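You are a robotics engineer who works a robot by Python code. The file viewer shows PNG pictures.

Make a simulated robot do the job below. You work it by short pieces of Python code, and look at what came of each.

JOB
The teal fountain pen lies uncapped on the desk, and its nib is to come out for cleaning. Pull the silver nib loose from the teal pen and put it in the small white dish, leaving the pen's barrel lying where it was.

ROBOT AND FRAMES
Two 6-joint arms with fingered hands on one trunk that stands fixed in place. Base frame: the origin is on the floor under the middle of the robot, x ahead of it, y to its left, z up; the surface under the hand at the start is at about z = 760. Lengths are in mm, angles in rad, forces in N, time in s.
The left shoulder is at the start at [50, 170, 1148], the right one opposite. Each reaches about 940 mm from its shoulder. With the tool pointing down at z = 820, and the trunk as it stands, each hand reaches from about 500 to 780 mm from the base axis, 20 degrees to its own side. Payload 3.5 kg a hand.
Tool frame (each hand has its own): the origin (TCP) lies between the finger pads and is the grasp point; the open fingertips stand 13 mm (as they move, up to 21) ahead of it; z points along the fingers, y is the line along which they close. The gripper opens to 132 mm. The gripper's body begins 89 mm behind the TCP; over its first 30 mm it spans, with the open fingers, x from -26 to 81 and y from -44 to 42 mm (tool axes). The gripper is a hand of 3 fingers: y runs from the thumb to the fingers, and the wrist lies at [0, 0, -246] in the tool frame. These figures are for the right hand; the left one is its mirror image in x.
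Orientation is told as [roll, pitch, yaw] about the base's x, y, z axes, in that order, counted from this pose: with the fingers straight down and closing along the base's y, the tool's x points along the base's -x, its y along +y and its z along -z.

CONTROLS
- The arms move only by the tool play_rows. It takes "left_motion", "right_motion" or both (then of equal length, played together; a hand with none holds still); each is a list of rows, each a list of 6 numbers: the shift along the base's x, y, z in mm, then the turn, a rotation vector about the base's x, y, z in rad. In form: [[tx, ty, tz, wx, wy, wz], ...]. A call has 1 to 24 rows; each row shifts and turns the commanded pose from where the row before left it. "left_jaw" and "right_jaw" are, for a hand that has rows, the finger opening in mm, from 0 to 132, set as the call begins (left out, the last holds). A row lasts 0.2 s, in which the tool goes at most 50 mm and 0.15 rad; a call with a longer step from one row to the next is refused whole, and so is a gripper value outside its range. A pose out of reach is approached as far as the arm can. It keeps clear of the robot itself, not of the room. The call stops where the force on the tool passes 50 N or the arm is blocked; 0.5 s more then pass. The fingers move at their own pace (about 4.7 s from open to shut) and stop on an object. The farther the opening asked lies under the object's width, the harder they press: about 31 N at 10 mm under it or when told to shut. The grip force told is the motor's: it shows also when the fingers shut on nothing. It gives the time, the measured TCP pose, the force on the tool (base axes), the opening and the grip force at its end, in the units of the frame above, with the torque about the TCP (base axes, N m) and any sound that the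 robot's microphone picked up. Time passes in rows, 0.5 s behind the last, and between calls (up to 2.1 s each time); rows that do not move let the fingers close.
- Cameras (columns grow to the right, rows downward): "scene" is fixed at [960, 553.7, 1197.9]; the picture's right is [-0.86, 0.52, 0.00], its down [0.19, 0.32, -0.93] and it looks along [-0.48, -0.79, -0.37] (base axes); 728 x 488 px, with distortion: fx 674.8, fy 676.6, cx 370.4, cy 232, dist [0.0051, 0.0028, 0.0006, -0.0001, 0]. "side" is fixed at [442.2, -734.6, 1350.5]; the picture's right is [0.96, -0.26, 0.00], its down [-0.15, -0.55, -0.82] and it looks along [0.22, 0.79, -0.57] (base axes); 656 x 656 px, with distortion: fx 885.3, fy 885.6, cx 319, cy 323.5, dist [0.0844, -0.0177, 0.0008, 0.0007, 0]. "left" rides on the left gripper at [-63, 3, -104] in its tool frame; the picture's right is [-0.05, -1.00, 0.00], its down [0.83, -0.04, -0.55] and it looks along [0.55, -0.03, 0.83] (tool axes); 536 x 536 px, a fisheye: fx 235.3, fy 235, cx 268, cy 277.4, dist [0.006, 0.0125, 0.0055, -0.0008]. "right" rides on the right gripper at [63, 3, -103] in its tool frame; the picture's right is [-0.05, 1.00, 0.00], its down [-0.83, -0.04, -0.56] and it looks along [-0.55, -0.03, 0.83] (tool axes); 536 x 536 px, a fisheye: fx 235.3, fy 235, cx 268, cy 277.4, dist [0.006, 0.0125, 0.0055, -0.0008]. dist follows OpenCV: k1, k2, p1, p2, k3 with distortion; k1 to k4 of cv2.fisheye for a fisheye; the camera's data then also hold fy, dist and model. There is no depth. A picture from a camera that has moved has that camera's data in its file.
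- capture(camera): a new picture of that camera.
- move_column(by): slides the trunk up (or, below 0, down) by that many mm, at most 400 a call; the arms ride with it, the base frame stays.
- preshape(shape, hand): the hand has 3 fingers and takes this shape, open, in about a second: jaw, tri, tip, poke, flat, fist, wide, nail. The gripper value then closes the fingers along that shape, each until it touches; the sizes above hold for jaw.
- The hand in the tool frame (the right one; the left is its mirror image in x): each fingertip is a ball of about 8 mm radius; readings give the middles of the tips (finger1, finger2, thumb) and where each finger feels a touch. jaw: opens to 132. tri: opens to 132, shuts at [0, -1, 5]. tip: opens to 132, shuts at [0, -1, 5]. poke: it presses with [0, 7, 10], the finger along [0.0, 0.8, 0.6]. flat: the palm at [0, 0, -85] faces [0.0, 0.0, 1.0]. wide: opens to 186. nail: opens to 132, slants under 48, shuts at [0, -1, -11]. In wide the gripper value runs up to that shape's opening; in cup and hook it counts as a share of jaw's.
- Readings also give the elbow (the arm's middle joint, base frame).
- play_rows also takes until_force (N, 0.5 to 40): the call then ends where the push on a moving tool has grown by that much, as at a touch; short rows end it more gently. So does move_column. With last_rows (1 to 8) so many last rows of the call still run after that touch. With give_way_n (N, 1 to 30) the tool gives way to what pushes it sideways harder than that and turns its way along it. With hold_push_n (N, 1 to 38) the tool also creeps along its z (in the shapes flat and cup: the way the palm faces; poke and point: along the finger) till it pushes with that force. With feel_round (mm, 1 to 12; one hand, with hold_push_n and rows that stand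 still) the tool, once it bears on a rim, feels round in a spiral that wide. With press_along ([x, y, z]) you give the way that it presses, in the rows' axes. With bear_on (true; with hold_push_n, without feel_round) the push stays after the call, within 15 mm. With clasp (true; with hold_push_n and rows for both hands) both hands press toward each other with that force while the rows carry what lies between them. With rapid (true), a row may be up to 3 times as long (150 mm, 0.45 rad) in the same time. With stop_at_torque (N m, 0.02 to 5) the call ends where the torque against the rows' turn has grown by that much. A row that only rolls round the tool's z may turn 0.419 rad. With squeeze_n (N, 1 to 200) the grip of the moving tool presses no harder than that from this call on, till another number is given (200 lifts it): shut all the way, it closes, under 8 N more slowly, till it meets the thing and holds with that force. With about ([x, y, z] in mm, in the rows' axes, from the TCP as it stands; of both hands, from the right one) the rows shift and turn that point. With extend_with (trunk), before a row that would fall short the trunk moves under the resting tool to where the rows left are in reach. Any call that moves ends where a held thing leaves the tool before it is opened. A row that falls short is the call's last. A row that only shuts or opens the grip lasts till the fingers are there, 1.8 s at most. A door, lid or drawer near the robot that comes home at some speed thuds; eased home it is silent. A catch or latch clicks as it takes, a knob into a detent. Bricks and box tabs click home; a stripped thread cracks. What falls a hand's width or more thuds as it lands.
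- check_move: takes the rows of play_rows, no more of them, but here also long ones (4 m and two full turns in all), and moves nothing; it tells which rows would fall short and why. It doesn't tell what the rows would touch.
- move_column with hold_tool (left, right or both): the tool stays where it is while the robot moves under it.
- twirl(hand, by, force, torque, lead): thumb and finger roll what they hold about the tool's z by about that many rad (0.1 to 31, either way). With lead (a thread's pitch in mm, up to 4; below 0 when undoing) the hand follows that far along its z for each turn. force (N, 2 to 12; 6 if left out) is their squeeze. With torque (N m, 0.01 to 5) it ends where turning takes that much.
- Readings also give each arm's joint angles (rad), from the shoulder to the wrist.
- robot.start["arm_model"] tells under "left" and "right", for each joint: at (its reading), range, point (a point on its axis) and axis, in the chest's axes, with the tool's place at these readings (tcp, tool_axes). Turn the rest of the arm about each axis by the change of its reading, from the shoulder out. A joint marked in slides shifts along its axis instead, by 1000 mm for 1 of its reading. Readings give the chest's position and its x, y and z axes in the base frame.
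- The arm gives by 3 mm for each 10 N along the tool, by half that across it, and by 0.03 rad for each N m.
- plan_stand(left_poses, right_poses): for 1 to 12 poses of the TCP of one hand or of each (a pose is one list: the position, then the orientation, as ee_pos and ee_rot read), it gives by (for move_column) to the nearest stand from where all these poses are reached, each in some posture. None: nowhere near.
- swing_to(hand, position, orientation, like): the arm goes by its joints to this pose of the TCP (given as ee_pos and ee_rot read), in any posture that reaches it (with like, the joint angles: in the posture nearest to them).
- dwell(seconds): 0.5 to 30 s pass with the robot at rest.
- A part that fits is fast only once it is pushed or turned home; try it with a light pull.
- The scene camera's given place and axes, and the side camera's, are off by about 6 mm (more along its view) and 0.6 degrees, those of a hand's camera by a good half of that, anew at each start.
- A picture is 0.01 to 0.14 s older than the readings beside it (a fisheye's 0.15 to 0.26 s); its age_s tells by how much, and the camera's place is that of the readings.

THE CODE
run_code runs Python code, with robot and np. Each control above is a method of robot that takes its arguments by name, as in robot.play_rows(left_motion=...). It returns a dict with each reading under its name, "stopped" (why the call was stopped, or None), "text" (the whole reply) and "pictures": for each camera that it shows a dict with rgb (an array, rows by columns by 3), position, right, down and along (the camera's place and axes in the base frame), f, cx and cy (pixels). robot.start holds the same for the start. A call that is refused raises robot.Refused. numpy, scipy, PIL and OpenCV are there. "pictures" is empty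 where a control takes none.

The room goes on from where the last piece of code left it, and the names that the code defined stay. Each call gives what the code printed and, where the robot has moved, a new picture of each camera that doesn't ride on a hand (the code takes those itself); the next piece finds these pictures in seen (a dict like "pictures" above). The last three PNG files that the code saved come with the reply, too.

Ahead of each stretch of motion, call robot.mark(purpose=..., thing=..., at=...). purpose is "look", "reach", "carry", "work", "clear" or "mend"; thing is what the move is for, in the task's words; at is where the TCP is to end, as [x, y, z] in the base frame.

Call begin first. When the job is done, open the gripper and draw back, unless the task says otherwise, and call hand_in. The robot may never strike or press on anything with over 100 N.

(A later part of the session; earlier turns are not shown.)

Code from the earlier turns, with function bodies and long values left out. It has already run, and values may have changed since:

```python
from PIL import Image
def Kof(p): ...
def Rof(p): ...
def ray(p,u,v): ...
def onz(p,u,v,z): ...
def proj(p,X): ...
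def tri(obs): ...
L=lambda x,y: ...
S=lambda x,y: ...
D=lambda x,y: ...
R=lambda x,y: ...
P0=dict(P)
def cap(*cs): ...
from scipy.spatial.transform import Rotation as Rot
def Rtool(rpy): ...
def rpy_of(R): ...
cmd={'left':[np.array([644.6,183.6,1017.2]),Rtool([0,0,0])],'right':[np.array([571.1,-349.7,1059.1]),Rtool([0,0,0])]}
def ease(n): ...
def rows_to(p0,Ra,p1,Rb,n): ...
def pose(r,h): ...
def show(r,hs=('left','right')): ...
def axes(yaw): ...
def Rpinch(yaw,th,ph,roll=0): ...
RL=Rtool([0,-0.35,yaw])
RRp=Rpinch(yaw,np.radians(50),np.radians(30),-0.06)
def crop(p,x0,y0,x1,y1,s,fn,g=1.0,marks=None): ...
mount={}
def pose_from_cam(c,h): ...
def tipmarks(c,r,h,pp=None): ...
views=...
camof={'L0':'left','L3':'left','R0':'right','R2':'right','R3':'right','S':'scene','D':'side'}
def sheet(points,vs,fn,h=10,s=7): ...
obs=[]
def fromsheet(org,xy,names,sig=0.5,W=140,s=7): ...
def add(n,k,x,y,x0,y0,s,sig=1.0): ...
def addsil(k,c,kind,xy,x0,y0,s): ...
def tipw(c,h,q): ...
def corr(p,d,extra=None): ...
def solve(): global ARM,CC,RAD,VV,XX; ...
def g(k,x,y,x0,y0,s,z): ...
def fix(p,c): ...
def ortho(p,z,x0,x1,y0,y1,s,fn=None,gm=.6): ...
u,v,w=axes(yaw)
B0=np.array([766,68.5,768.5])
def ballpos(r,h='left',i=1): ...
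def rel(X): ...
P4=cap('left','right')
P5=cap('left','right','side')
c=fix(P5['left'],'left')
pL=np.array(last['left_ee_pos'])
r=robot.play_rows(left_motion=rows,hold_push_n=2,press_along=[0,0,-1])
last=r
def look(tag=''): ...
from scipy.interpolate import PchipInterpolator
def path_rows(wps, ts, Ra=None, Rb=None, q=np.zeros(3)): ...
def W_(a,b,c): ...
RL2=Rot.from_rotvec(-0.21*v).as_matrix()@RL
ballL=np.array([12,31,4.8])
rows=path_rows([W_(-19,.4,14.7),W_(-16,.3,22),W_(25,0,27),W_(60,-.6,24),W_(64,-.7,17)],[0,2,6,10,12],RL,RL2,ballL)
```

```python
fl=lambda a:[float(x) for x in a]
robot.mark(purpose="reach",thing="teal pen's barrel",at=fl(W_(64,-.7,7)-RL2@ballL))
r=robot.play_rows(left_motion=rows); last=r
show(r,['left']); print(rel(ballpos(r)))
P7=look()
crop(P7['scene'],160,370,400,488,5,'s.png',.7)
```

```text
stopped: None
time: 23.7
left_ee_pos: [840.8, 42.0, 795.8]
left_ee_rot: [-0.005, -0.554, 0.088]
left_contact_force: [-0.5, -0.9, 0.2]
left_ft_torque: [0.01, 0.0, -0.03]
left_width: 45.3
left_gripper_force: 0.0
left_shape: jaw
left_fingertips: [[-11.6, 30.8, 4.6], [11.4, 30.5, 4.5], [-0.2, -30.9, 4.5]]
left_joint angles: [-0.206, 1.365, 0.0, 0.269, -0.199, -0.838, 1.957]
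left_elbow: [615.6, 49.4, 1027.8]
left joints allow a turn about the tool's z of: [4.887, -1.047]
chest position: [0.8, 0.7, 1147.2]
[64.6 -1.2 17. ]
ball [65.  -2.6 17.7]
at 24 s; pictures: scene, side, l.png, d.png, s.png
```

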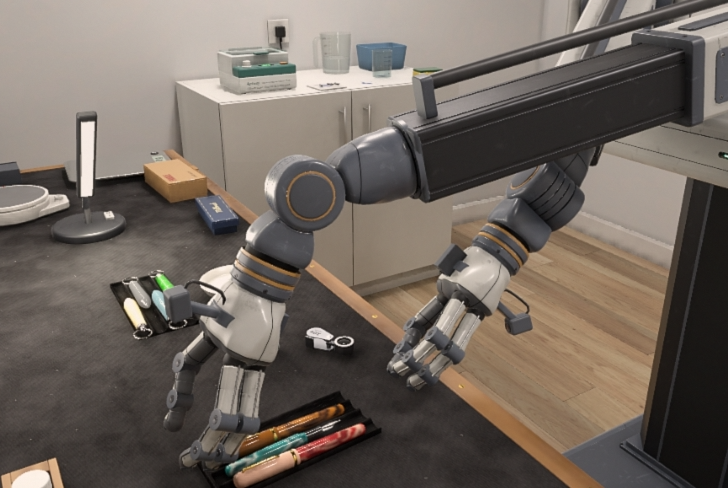

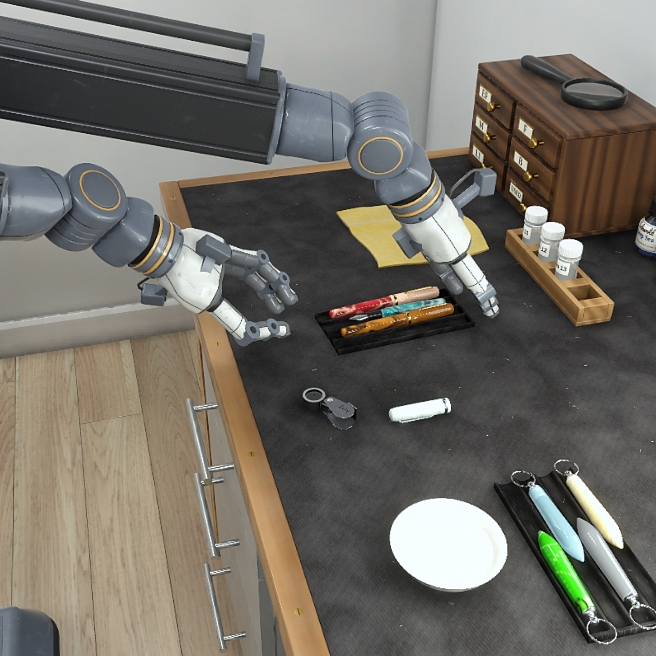

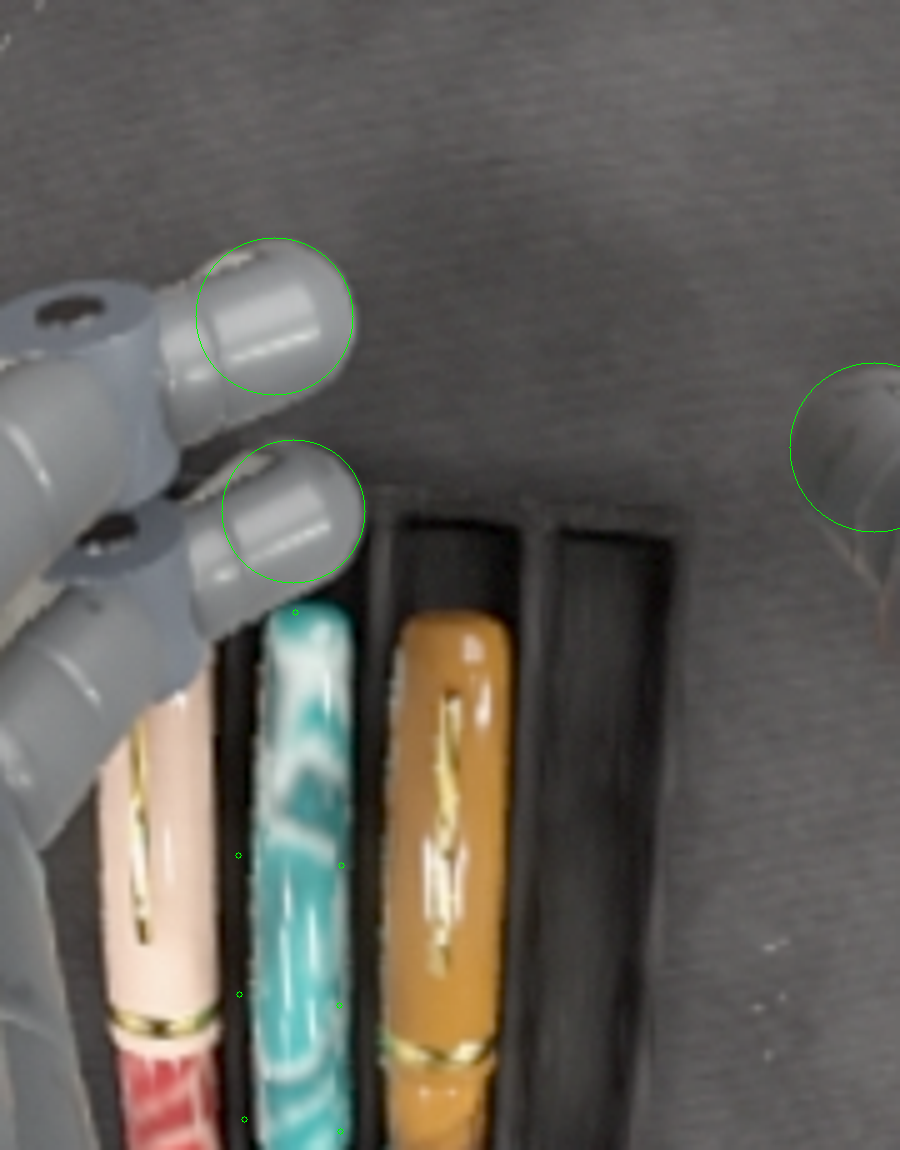

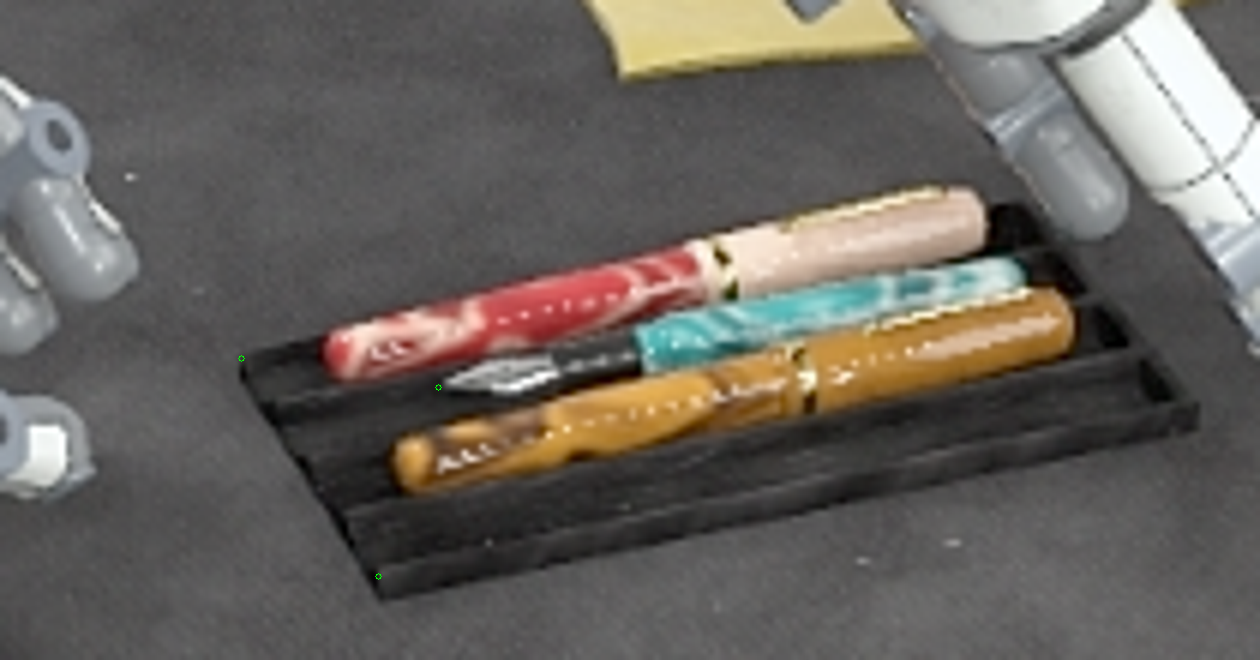

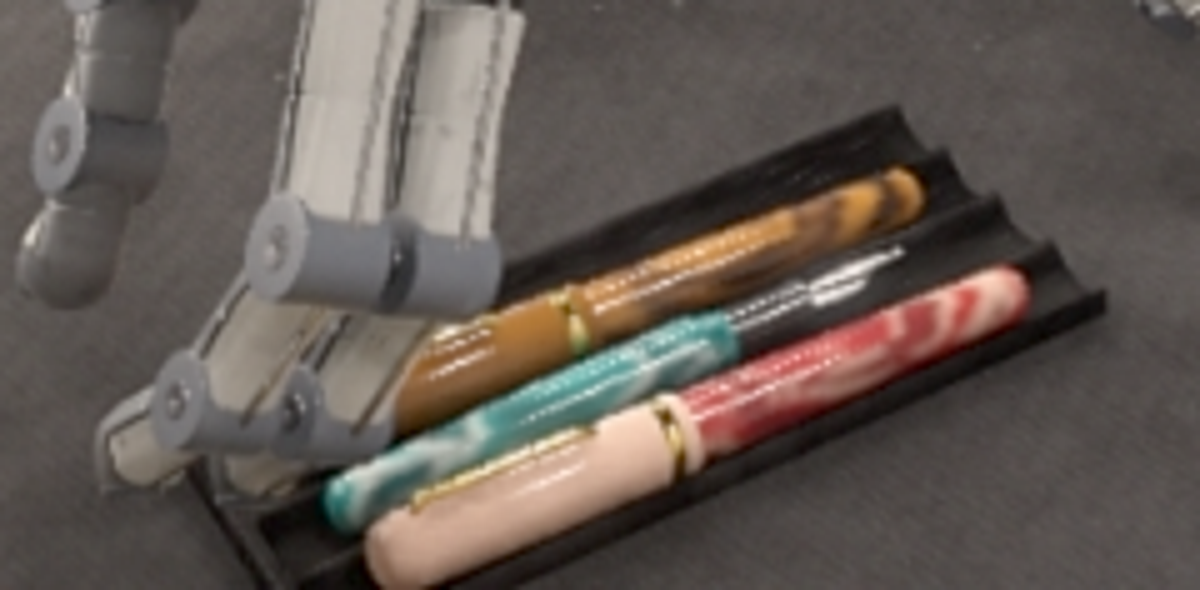

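```python
def toolcam(h):
    c=dict(P0[h]); c['position']=mount[h][0]; c['right'],c['down'],c['along']=mount[h][1]; return corr(c,CC[h])
def onx(c,u_,v_,x):
    d=ray(c,u_,v_); o=c['position']; return o+d*(x-o[0])/d[0]
cl,cr=toolcam('left'),toolcam('right')
for hw in (9,10,11):
    print('L F1 dist',onx(cl,150+70/5-.5,170+312/5-.5,-12-hw).round(1),'F2 dist',onx(cl,150+108/5-.5,170+532/5-.5,12-hw).round(1),'F1 mid',onx(cl,217/2,542/2,-13-hw).round(1),'T dist',onx(cl,703/2,533/2,-1-hw).round(1),'T mid',onx(cl,826/2,621/2,-2-hw).round(1))
    print('R F1 dist',onx(cr,682/2,470/2,12+hw).round(1),'F2 dist',onx(cr,668/2,555/2,-12+hw).round(1),'F1 mid',onx(cr,787/2,538/2,13+hw).round(1),'T dist',onx(cr,417/2,531/2,1+hw).round(1),'T mid',onx(cr,297/2,605/2,2+hw).round(1))
print('joint r',onx(cl,150+152/5,170+305/5,-22).round(1))
crop(P7['left'],60,190,460,400,3,'l.png',.7)
crop(P7['right'],100,170,460,400,3,'r.png',.6)
```

```text
L F1 dist [-21.   42.9 -15.8] F2 dist [  3.   44.4 -12.9] F1 mid [-22.   49.3 -48.2] T dist [-10.  -37.1 -18. ] T mid [-11.  -52.4 -47.6]
R F1 dist [ 21.   33.6 -12.1] F2 dist [ -3.   32.7 -11. ] F1 mid [ 22.   44.9 -43.7] T dist [ 10.  -27.9 -15.7] T mid [ 11.  -47.1 -43.5]
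L F1 dist [-22.   41.7 -18.1] F2 dist [  2.   43.6 -14.3] F1 mid [-23.   48.  -49.7] T dist [-11.  -36.3 -19.8] T mid [-12.  -51.3 -48.7]
R F1 dist [ 22.   32.9 -14.4] F2 dist [ -2.   32.3 -12.4] F1 mid [ 23.   43.9 -45.2] T dist [ 11.  -27.4 -17.4] T mid [ 12.  -46.1 -44.7]
L F1 dist [-23.   40.6 -20.4] F2 dist [  1.   42.9 -15.8] F1 mid [-24.   46.7 -51.2] T dist [-12.  -35.5 -21.5] T mid [-13.  -50.2 -49.9]
R F1 dist [ 23.   32.2 -16.6] F2 dist [ -1.   31.9 -13.9] F1 mid [ 24.   42.9 -46.8] T dist [ 12.  -26.8 -19.2] T mid [ 13.  -45.1 -46. ]
joint r [-22.   34.6 -17.1]
at 24 s; pictures: l.png, r.png
```

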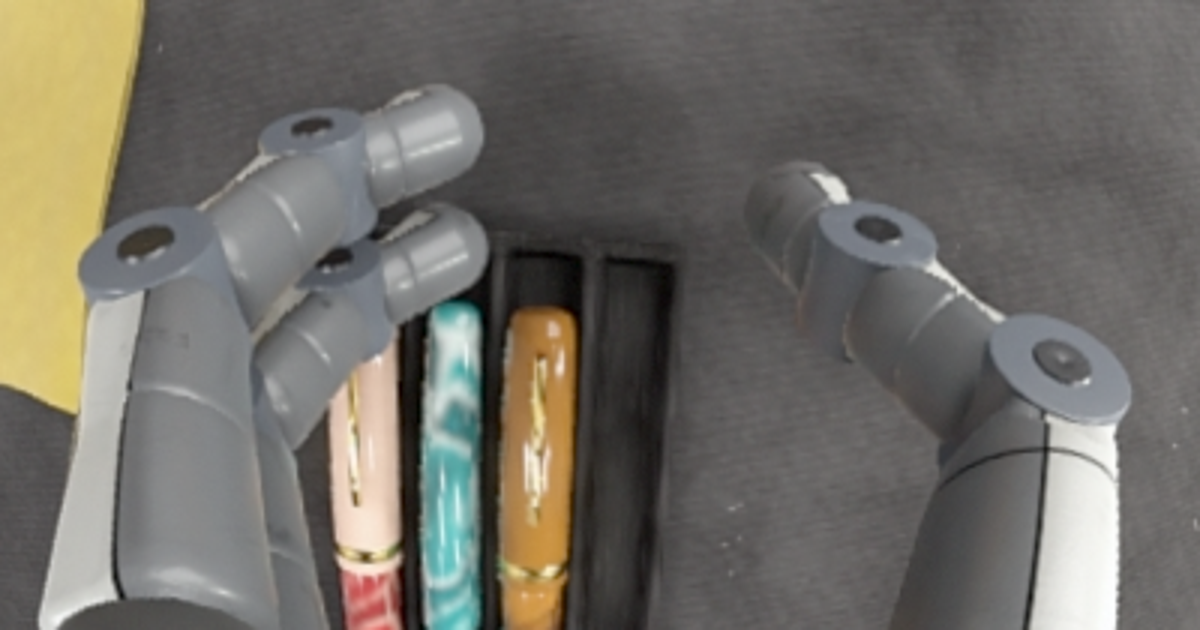

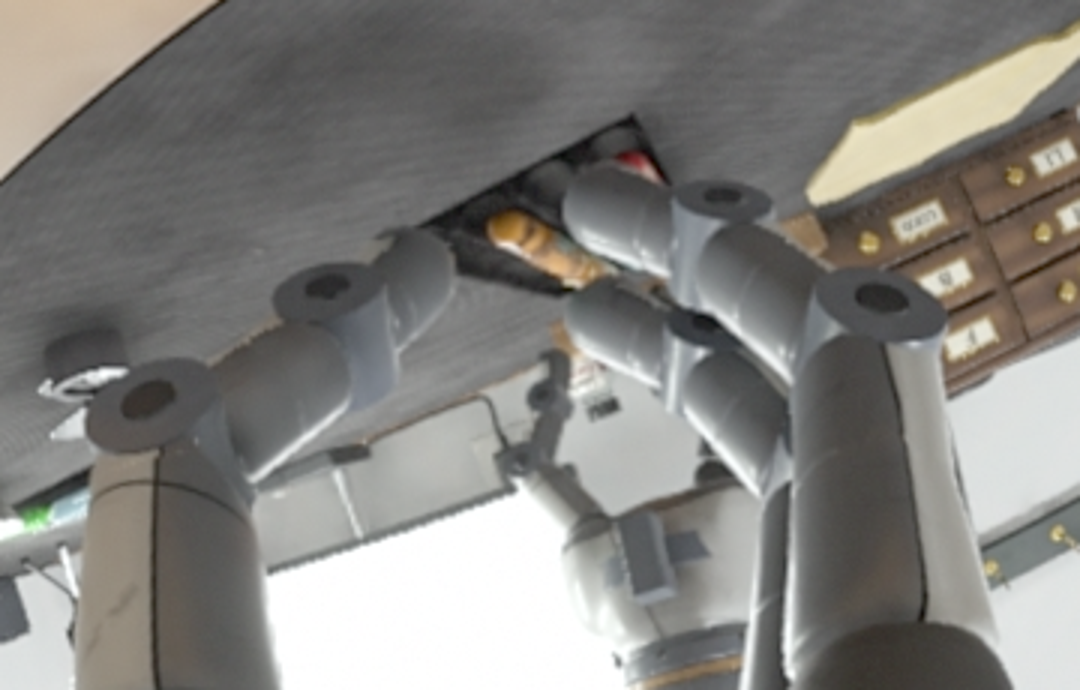

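```python
rows=path_rows([W_(64,-1,17.3),W_(63.5,-1,10),W_(61,-1,8.3)],[0,2,3],RL2,RL2,ballL)+path_rows([W_(61,-1,8.3),W_(8,-1,8.0),W_(3.5,-1,8.0)],[0,13,15],RL2,RL,ballL)
robot.mark(purpose="work",thing="teal pen's barrel",at=fl(W_(3.5,-1,8)-RL@ballL))
r=robot.play_rows(left_motion=rows,until_force=4); last=r
show(r,['left']); print(rel(ballpos(r)))
P8=look()
crop(P8['left'],150,230,330,460,5,'l.png',.7)
crop(P8['right'],205,170,345,310,8,'r.png',0.6)
```

```text
stopped: None
time: 27.8
left_ee_pos: [782.6, 37.6, 786.1]
left_ee_rot: [-0.004, -0.351, 0.084]
left_contact_force: [0.9, 0.7, 0.1]
left_ft_torque: [0.01, -0.02, -0.05]
left_width: 45.3
left_gripper_force: 0.2
left_shape: jaw
left_fingertips: [[-11.6, 30.8, 4.6], [11.4, 30.5, 4.5], [-0.2, -30.9, 4.5]]
left_joint angles: [-0.211, 1.377, 0.0, 0.255, -0.112, -1.04, 1.904]
left_elbow: [601.9, 52.6, 1036.9]
left joints allow a turn about the tool's z of: [4.887, -1.047]
chest position: [0.8, 0.7, 1147.2]
[ 4.5 -1.4  9. ]
ball [ 3.2 -3.1  7.6]
at 28 s; pictures: scene, side, d.png, l.png, r.png
```

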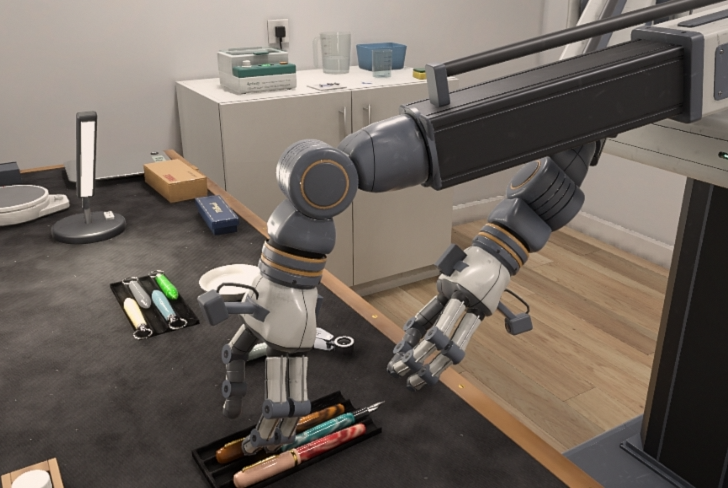

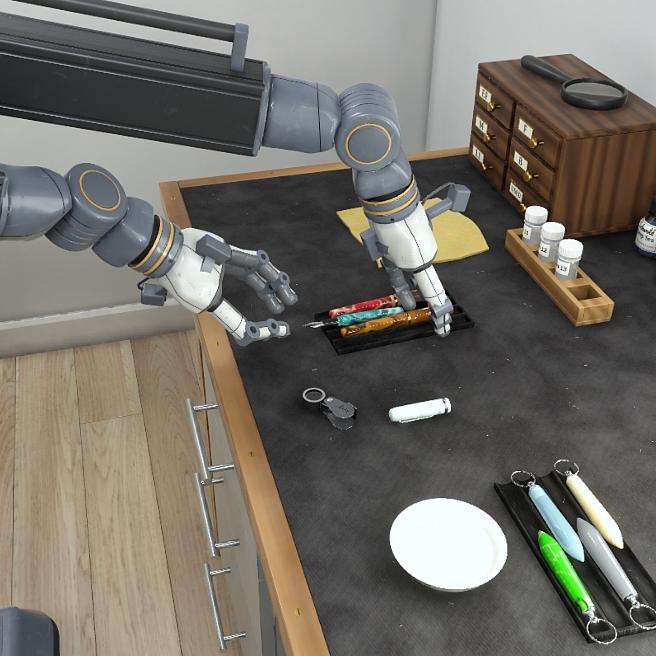

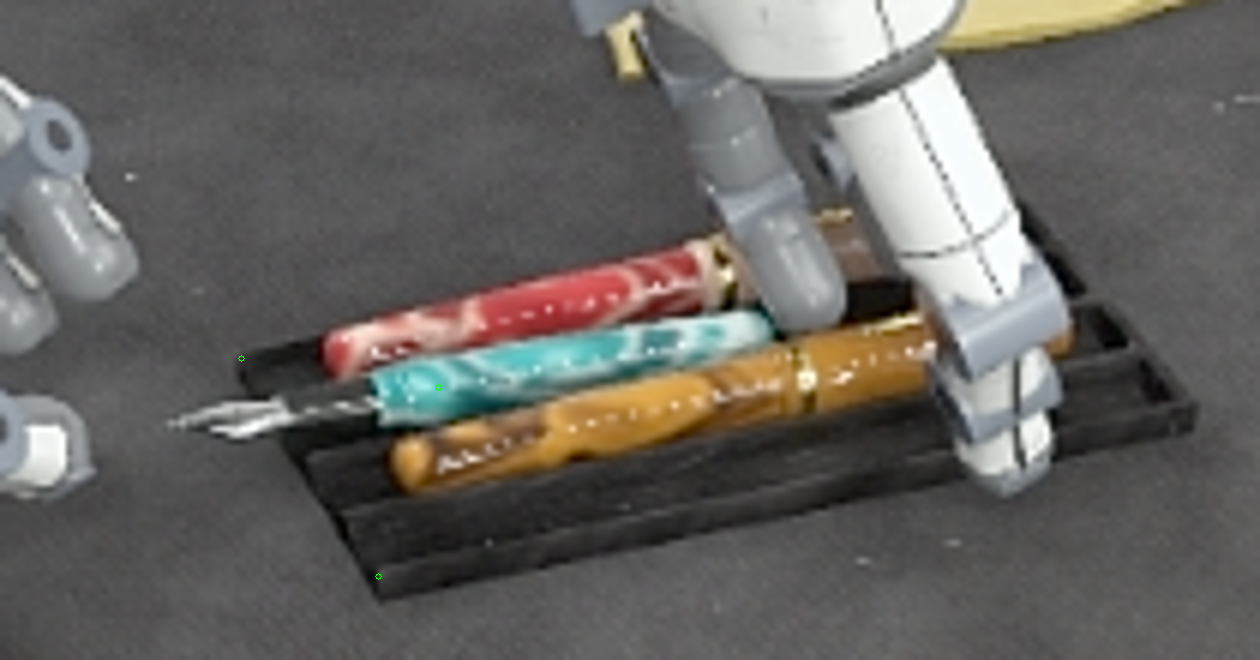

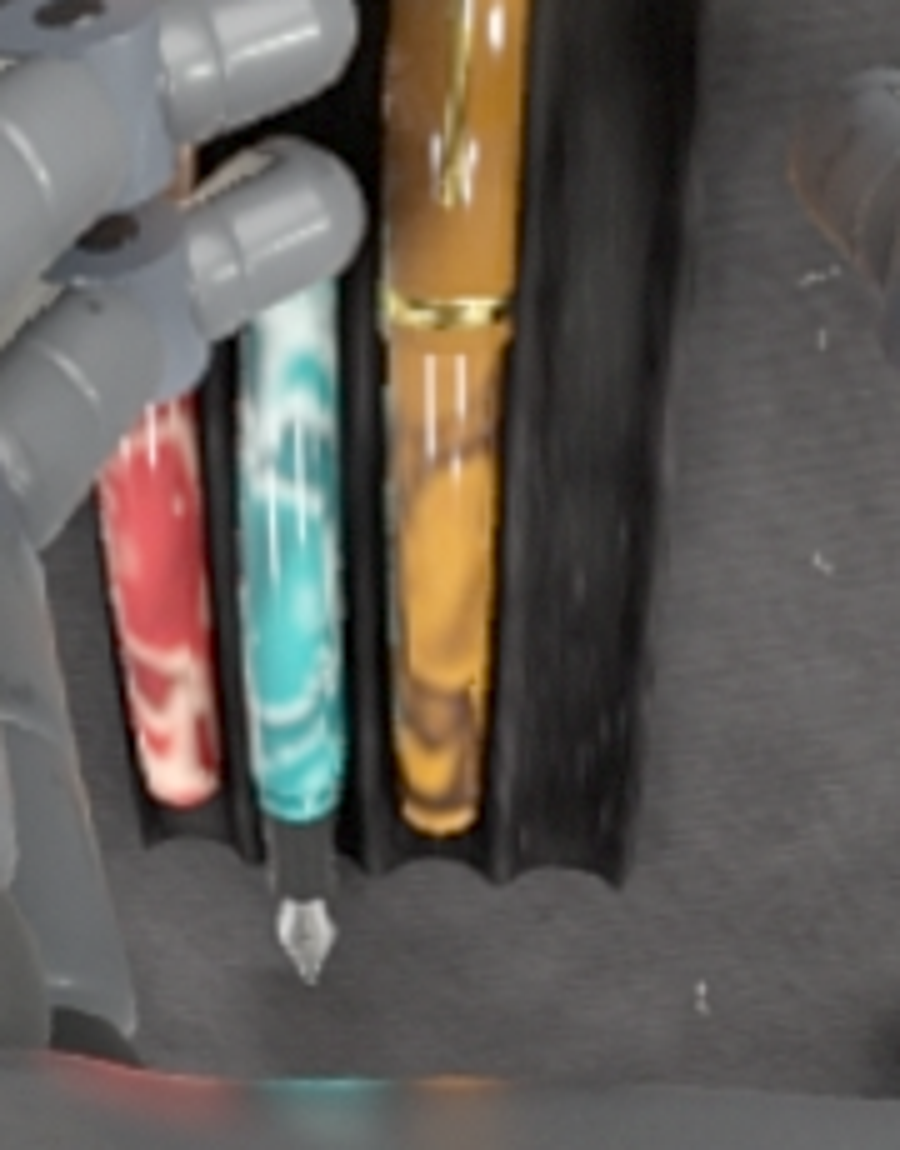

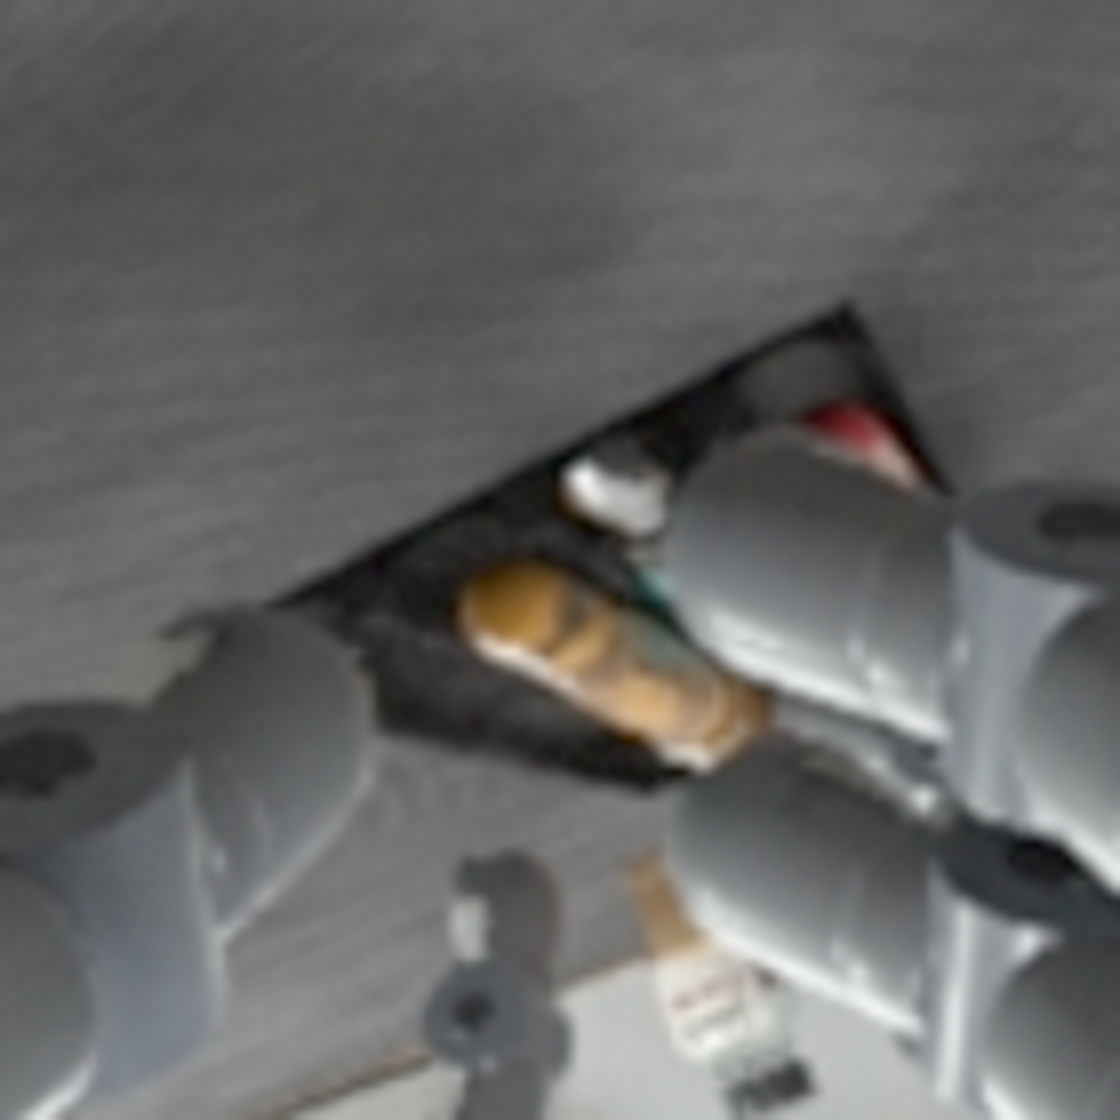

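```python
views['L8']=P8['left'];camof['L8']='left'
for n,x,y in [('redend',182,805),('brownend',440,834),('tray_nl',143,850),('tray_nr',622,890),('nib2',311,984)]: add(n,'L8',x,y,150,230,5,1)
views['L4']=P4['left'];camof['L4']='left'
for n,x,y in [('redend',225,1020),('brownend',468,1043),('tray_nl',188,1067),('tray_nr',648,1102),('nibtip',345,956),('tealend',355,56),('browncapend',507,58),('redcapend',200,53)]: add(n,'L4',x,y,150,170,5,1)
add('nib2','D',165,427,275,255,6,.7)
obs.append(('nib2','S',384,401.5,1))
solve()
Image.fromarray(np.vstack([ortho(VV['L8'],768.5,620,790,35,100,7),ortho(fix(P8['side'],'side'),768.5,620,790,35,100,7)])).save('o.png')
crop(P8['scene'],330,385,410,445,12,'s.png',.7)
for a,b,z in [((243,340),(336,340),768.5),((238,480),(344,480),768.5),((240,620),(348,620),768.5),((252,760),(348,760),768.5),((268,890),(338,890),768.5),((277,935),(338,935),769),((283,900),(325,900),770.5)]:
    A,B=g('L8',*a,150,230,5,z),g('L8',*b,150,230,5,z); print(rel((A+B)/2),np.linalg.norm(A-B).round(1))
def truepose(vc,h):
    tc=toolcam(h); Rm=Rof(vc).T@Rof(tc); return vc['position']-Rm@tc['position'],Rm
p,Rm=truepose(VV['L8'],'left'); print('ball',rel(p+Rm@[12,30.6,4.8]))
p,Rm=truepose(VV['R3'],'right'); print('R',p.round(1),cmd['right'][0].round(1),rpy_of(Rm),rpy_of(RRp))
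for n in ('nib2','nibtip','tray_nl','tray_nr','tealend','redend','brownend'): print(n,rel(XX[n]))
```

```text
left [ 2.8655e+00  3.5082e+00  5.5677e+00  3.8000e-03 -1.8000e-03  2.2000e-03]
right [-6.6750e-01  2.4060e-01 -5.6436e+00  1.0000e-03  4.8000e-03  3.2000e-03]
scene [ 3.2085e+00 -3.5640e-01 -5.8833e+00  0.0000e+00 -9.0000e-04  8.0000e-04]
side [-3.0668e+00  1.6645e+00 -4.3918e+00  3.0000e-04 -2.6000e-03  3.9000e-03]
rad [7.65624331 9.01318446] arm {'left': array([-0.21792655,  0.50091201, -0.37576287]), 'right': array([ 0.36275328, -0.55743671,  0.34671575])}
browncapend [819.6  52.8 770.9]
brownend [678.8  43.5 767.5]
c0 [757.3 331.2 763.1]
c1 [769.7 176.6 760.4]
c2 [922.7 179.6 764.6]
nib2 [640.3  62.  770.3]
nibtip [694.1  63.  769.9]
redcapend [817.1  91.  771.1]
redend [676.5  81.9 767.7]
s0 [ 543.1 -302.2  760.2]
s1 [ 542.9 -116.2  759.6]
s2 [542.7  69.1 759.3]
s3 [543.1 255.2 759. ]
s4 [542.6 440.4 759.1]
s5 [ 543.5 -487.   760.9]
tealend [818.4  71.8 768.1]
tray_nl [661.9  89.9 764.7]
tray_nr [667.8  14.  765.2]
[]
sil [ 0.1 -0.1  0.1 -0.2 -0.  -0.3 -0.2 -0.4  0.  -0.4  0.   0.1 -0.1 -0.
  0.  -0.3  0.1 -0.6 -0.1 -0.1  0.3  0.7  0.1  0.2 -0.   0.3  0.8  0.1
  0.4 -0.3  0.2 -0.4 -0.1 -0.3  0.2]
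[-12.8  -0.6   0. ] 11.5
[-31.3  -0.3   0. ] 13.7
[-52.2   0.2   0. ] 14.8
[-76.4   0.6   0. ] 14.2
[-103.4    2.     0. ] 11.3
[-113.5    1.9    0.5] 10.1
[-103.5    1.4    2. ] 6.7
ball [ 4.  -2.7  7.3]
R [610.9  54.6 798.5] [612.1  54.4 797. ] [ 0.47132907 -0.76279352 -0.60342534] [ 0.47552953 -0.76453595 -0.60787084]
nib2 [-125.8    2.4    1.8]
nibtip [-72.1  -0.4   1.4]
tray_nl [-102.3   28.7   -3.8]
tray_nr [-101.8  -47.4   -3.3]
tealend [52.5 -0.4 -0.4]
redend [-88.3  19.7  -0.8]
brownend [-88.7 -18.8  -1. ]
at 28 s; pictures: o.png, s.png
```

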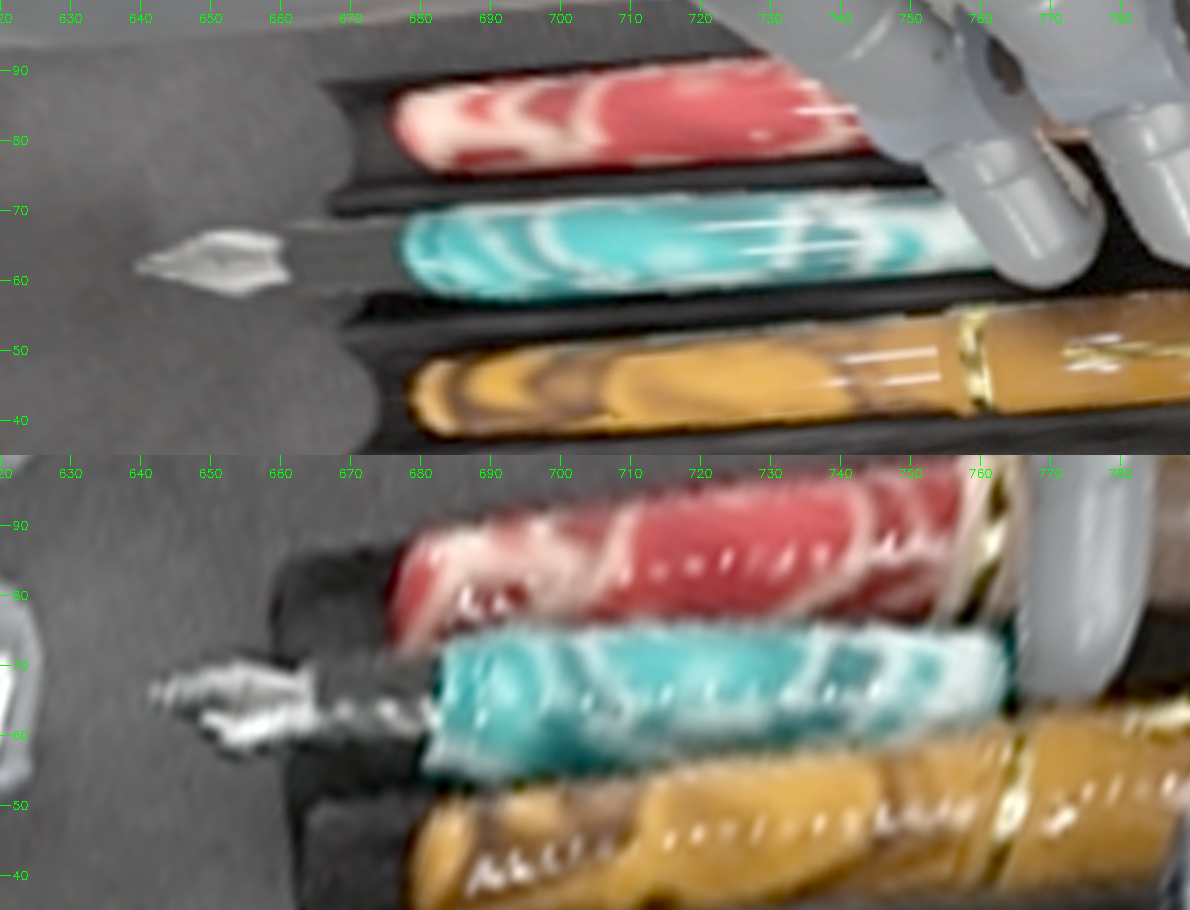

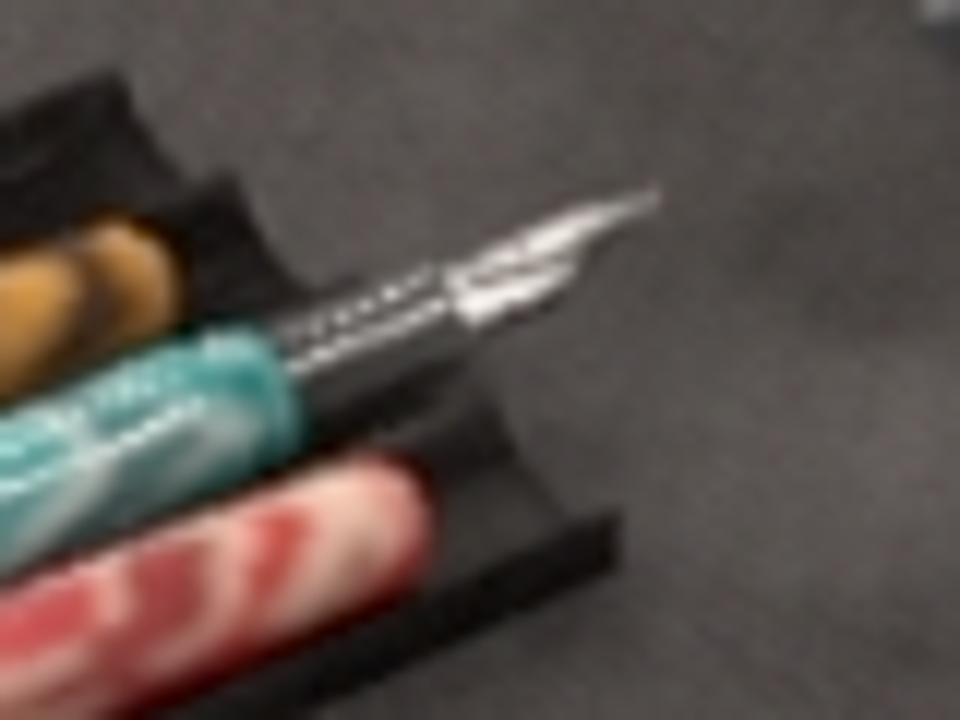

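```python
rows=path_rows([W_(4,-2.5,7.4),W_(5,-2,16),W_(-4,-.8,22),W_(-21,-.3,22),W_(-24,-.3,19)],[0,2,4,7,9],RL,RL,ballL)
Mt=np.array([6,-.4,4.6])
tR2=W_(-135,2,16)-RRp@Mt
rr=rows_to(*cmd['right'],tR2,RRp,9)
robot.mark(purpose="reach",thing="teal pen's barrel",at=fl(W_(-24,-.3,14.5)-RL@ballL))
r=robot.play_rows(left_motion=rows,right_motion=rr,right_jaw=14); last=r; cmd['right'][0]=tR2.copy()
show(r); print(rel(ballpos(r)))
P9=look()
c=fix(P9['left'],'left')
crop(c,150,230,330,460,5,'l.png',.7,[tuple(q) for q in proj(c,[W_(s,k,0) for s in (-70,-50,-30) for k in (-7,7)]+[XX['tray_nl'],XX['tray_nr'],XX['nib2']])]+tipmarks(c,last,'left',pose_from_cam(P9['left'],'left')))
crop(P9['right'],205,170,345,310,8,'r.png',0.5)
```

```text
stopped: None
time: 30.1
left_ee_pos: [755.7, 37.9, 798.1]
left_ee_rot: [-0.004, -0.351, 0.084]
left_contact_force: [0.7, 1.0, 0.0]
left_ft_torque: [-0.03, 0.0, 0.01]
left_width: 45.3
left_gripper_force: 0.1
left_shape: jaw
left_fingertips: [[-11.6, 30.8, 4.6], [11.4, 30.5, 4.5], [-0.2, -30.9, 4.5]]
left_joint angles: [-0.22, 1.386, 0.0, 0.225, -0.115, -1.051, 1.913]
left_elbow: [574.7, 52.3, 1046.9]
right_ee_pos: [631.4, 59.1, 793.0]
right_ee_rot: [0.472, -0.764, -0.608]
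right_contact_force: [0.2, -1.2, 0.5]
right_ft_torque: [-0.03, 0.02, -0.01]
right_width: 12.7
right_gripper_force: 0.1
right_shape: tip
right_fingertips: [[12.6, 14.7, 6.6], [-12.3, 15.5, 5.3], [-0.3, -15.4, 3.8]]
right_joint angles: [-0.518, 1.162, 0.0, 0.072, -0.84, -0.503, -0.023]
right_elbow: [359.1, 8.9, 994.9]
left joints allow a turn about the tool's z of: [4.887, -1.047]
right joints allow a turn about the tool's z of: [2.967, -2.967]
chest position: [0.7, 0.7, 1147.2]
[-22.1   1.1  21. ]
ball [-23.5   0.4  19. ]
at 30 s; pictures: scene, side, d.png, l.png, r.png
```

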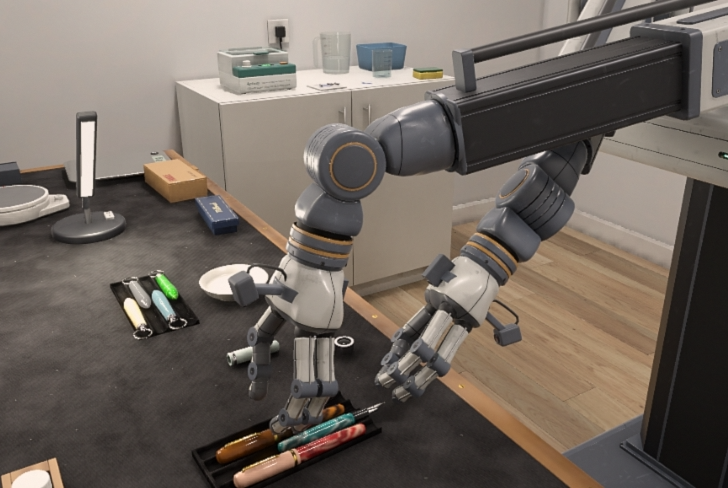

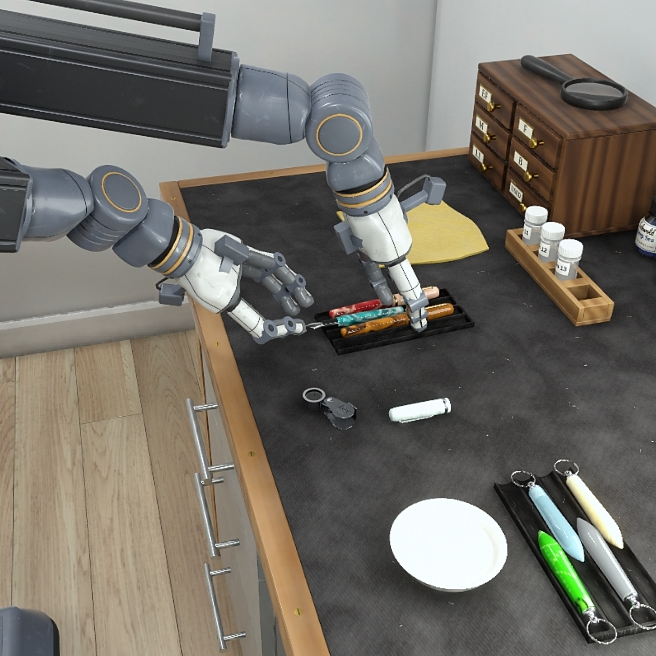

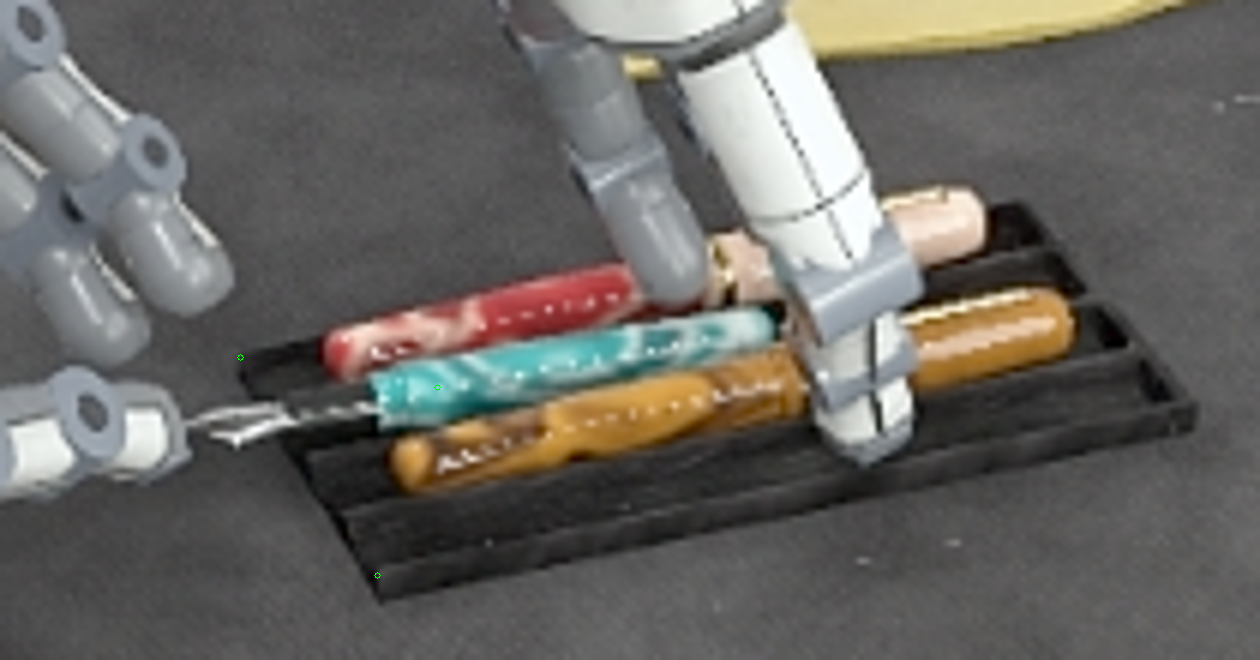

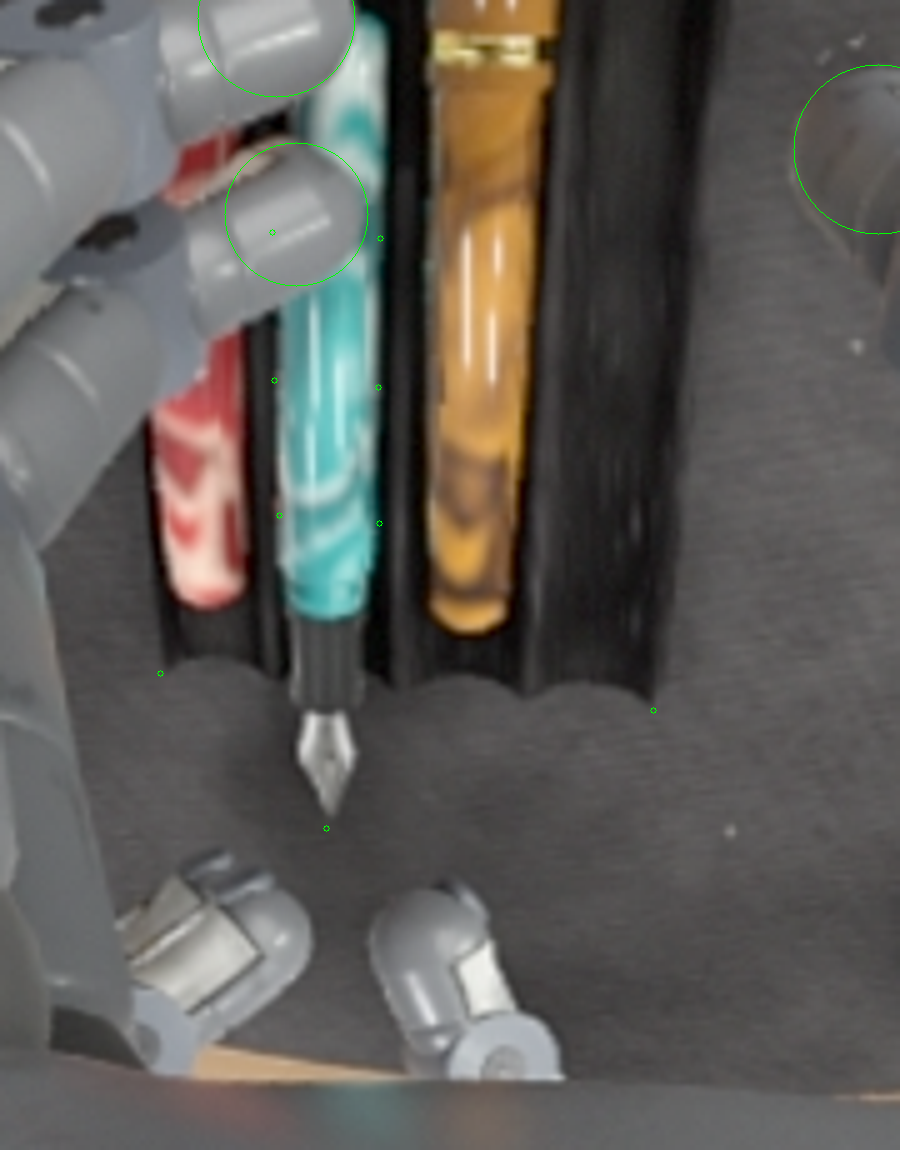

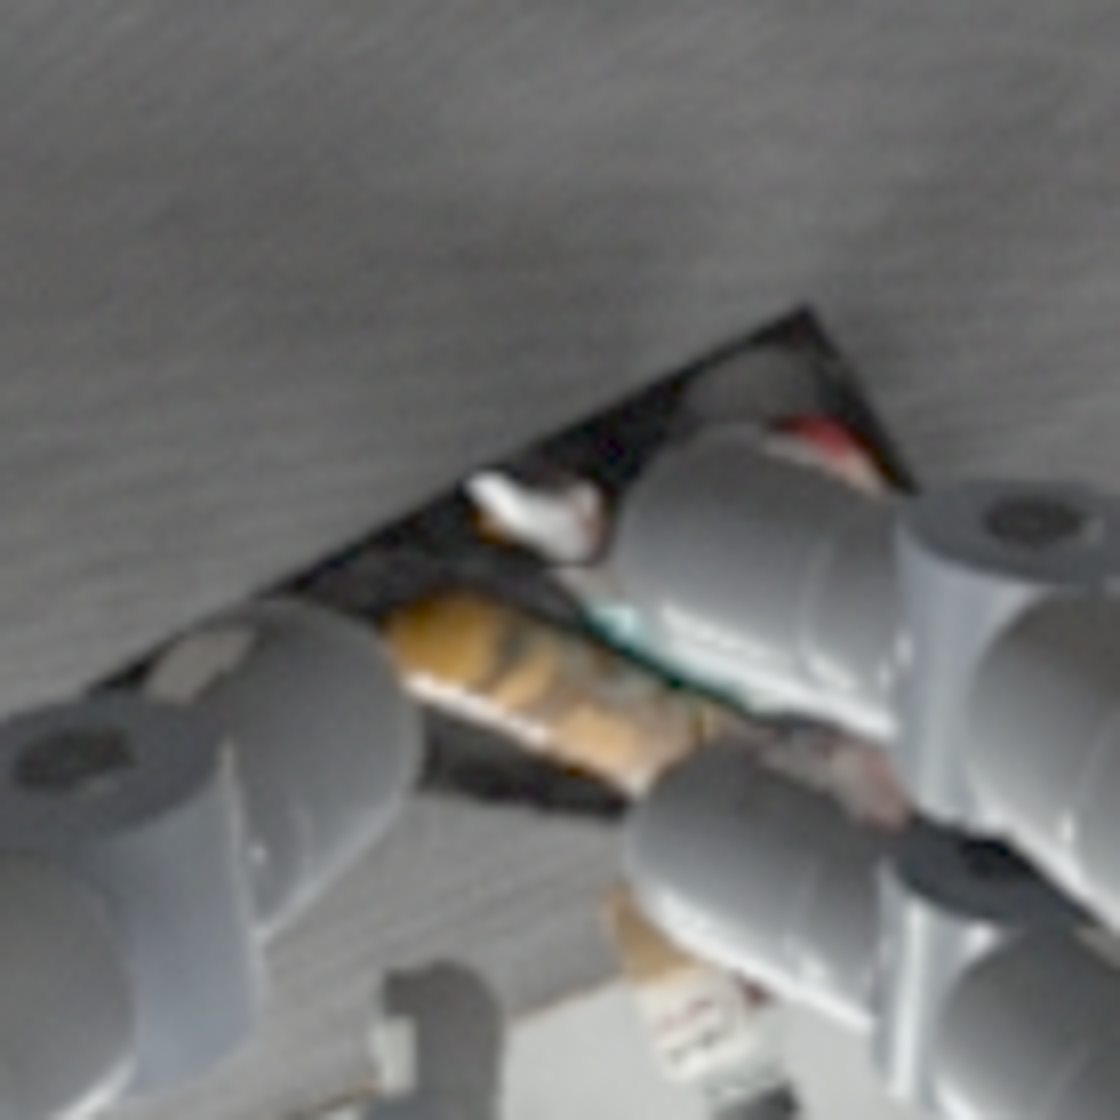

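```python
robot.mark(purpose="work",thing="teal pen's barrel",at=fl(W_(-24,-.3,14)-RL@ballL))
rows=[[0,-.25,-1.8,0,0,0]]*2+[[0,0,-.7,0,0,0]]*6
r=robot.play_rows(left_motion=rows,until_force=2.5); last=r
show(r,['left']); print(rel(ballpos(r)))
assert r['stopped'] and ballpos(r)[2]>B0[2]+11
r=robot.play_rows(left_motion=[[0]*6]*5,hold_push_n=12,press_along=[0,0,-1],bear_on=True); last=r
show(r,['left']); print(rel(ballpos(r)))
def look2():
    Q=look()
    c=fix(Q['left'],'left')
    crop(c,150,230,330,460,5,'l.png',.7,[tuple(q) for q in proj(c,[W_(s,k,0) for s in (-70,-50,-30) for k in (-7,7)]+[XX['tray_nl'],XX['tray_nr'],XX['nib2']])]+tipmarks(c,last,'left',pose_from_cam(Q['left'],'left')))
    crop(Q['right'],205,170,345,310,8,'r.png',0.5)
    return Q
P10=look2()
```

```text
stopped: stopped in row 7 (left hand): the force on the tool changed by as much as was asked; the commanded pose now lies on the row's line, as far along as the tool got
time: 31.9
left_ee_pos: [753.9, 37.6, 792.6]
left_ee_rot: [-0.002, -0.351, 0.082]
left_contact_force: [-0.6, -0.8, 2.0]
left_ft_torque: [0.06, 0.01, -0.02]
left_width: 45.3
left_gripper_force: 0.0
left_shape: jaw
left_fingertips: [[-11.6, 30.8, 4.6], [11.4, 30.5, 4.5], [-0.2, -30.9, 4.5]]
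left_touch: [-, [16.3, 29.8, 14.0], -]
left_joint angles: [-0.22, 1.379, 0.0, 0.227, -0.117, -1.045, 1.915]
left_elbow: [572.9, 53.0, 1043.9]
left joints allow a turn about the tool's z of: [4.887, -1.047]
chest position: [0.6, 0.7, 1147.2]
stopped in row 7 (left hand): the force on the tool changed by as much as was asked; the commanded pose now lies on the row's line, as far along as the tool got
[-23.9   0.9  15.5]
stopped: None
time: 33.1
left_ee_pos: [754.5, 37.9, 792.6]
left_ee_rot: [0.007, -0.353, 0.078]
left_contact_force: [1.1, 1.2, 11.7]
left_mean force: [0.46, 1.05, 8.49]
left_still pressing with: 12
left_ft_torque: [0.35, 0.16, -0.04]
left_width: 45.5
left_gripper_force: 0.1
left_shape: jaw
left_fingertips: [[-11.6, 30.8, 4.6], [11.4, 30.7, 5.0], [-0.2, -30.9, 4.5]]
left_touch: [-, [16.1, 30.6, 14.0], -]
left_joint angles: [-0.223, 1.377, 0.0, 0.227, -0.127, -1.045, 1.92]
left_elbow: [572.7, 51.9, 1044.0]
left joints allow a turn about the tool's z of: [4.887, -1.047]
chest position: [-1.0, 1.1, 1147.6]
[-23.1   1.5  15.3]
ball [-24.   -1.1  13.4]
at 33 s; pictures: scene, side, d.png, l.png, r.png
```

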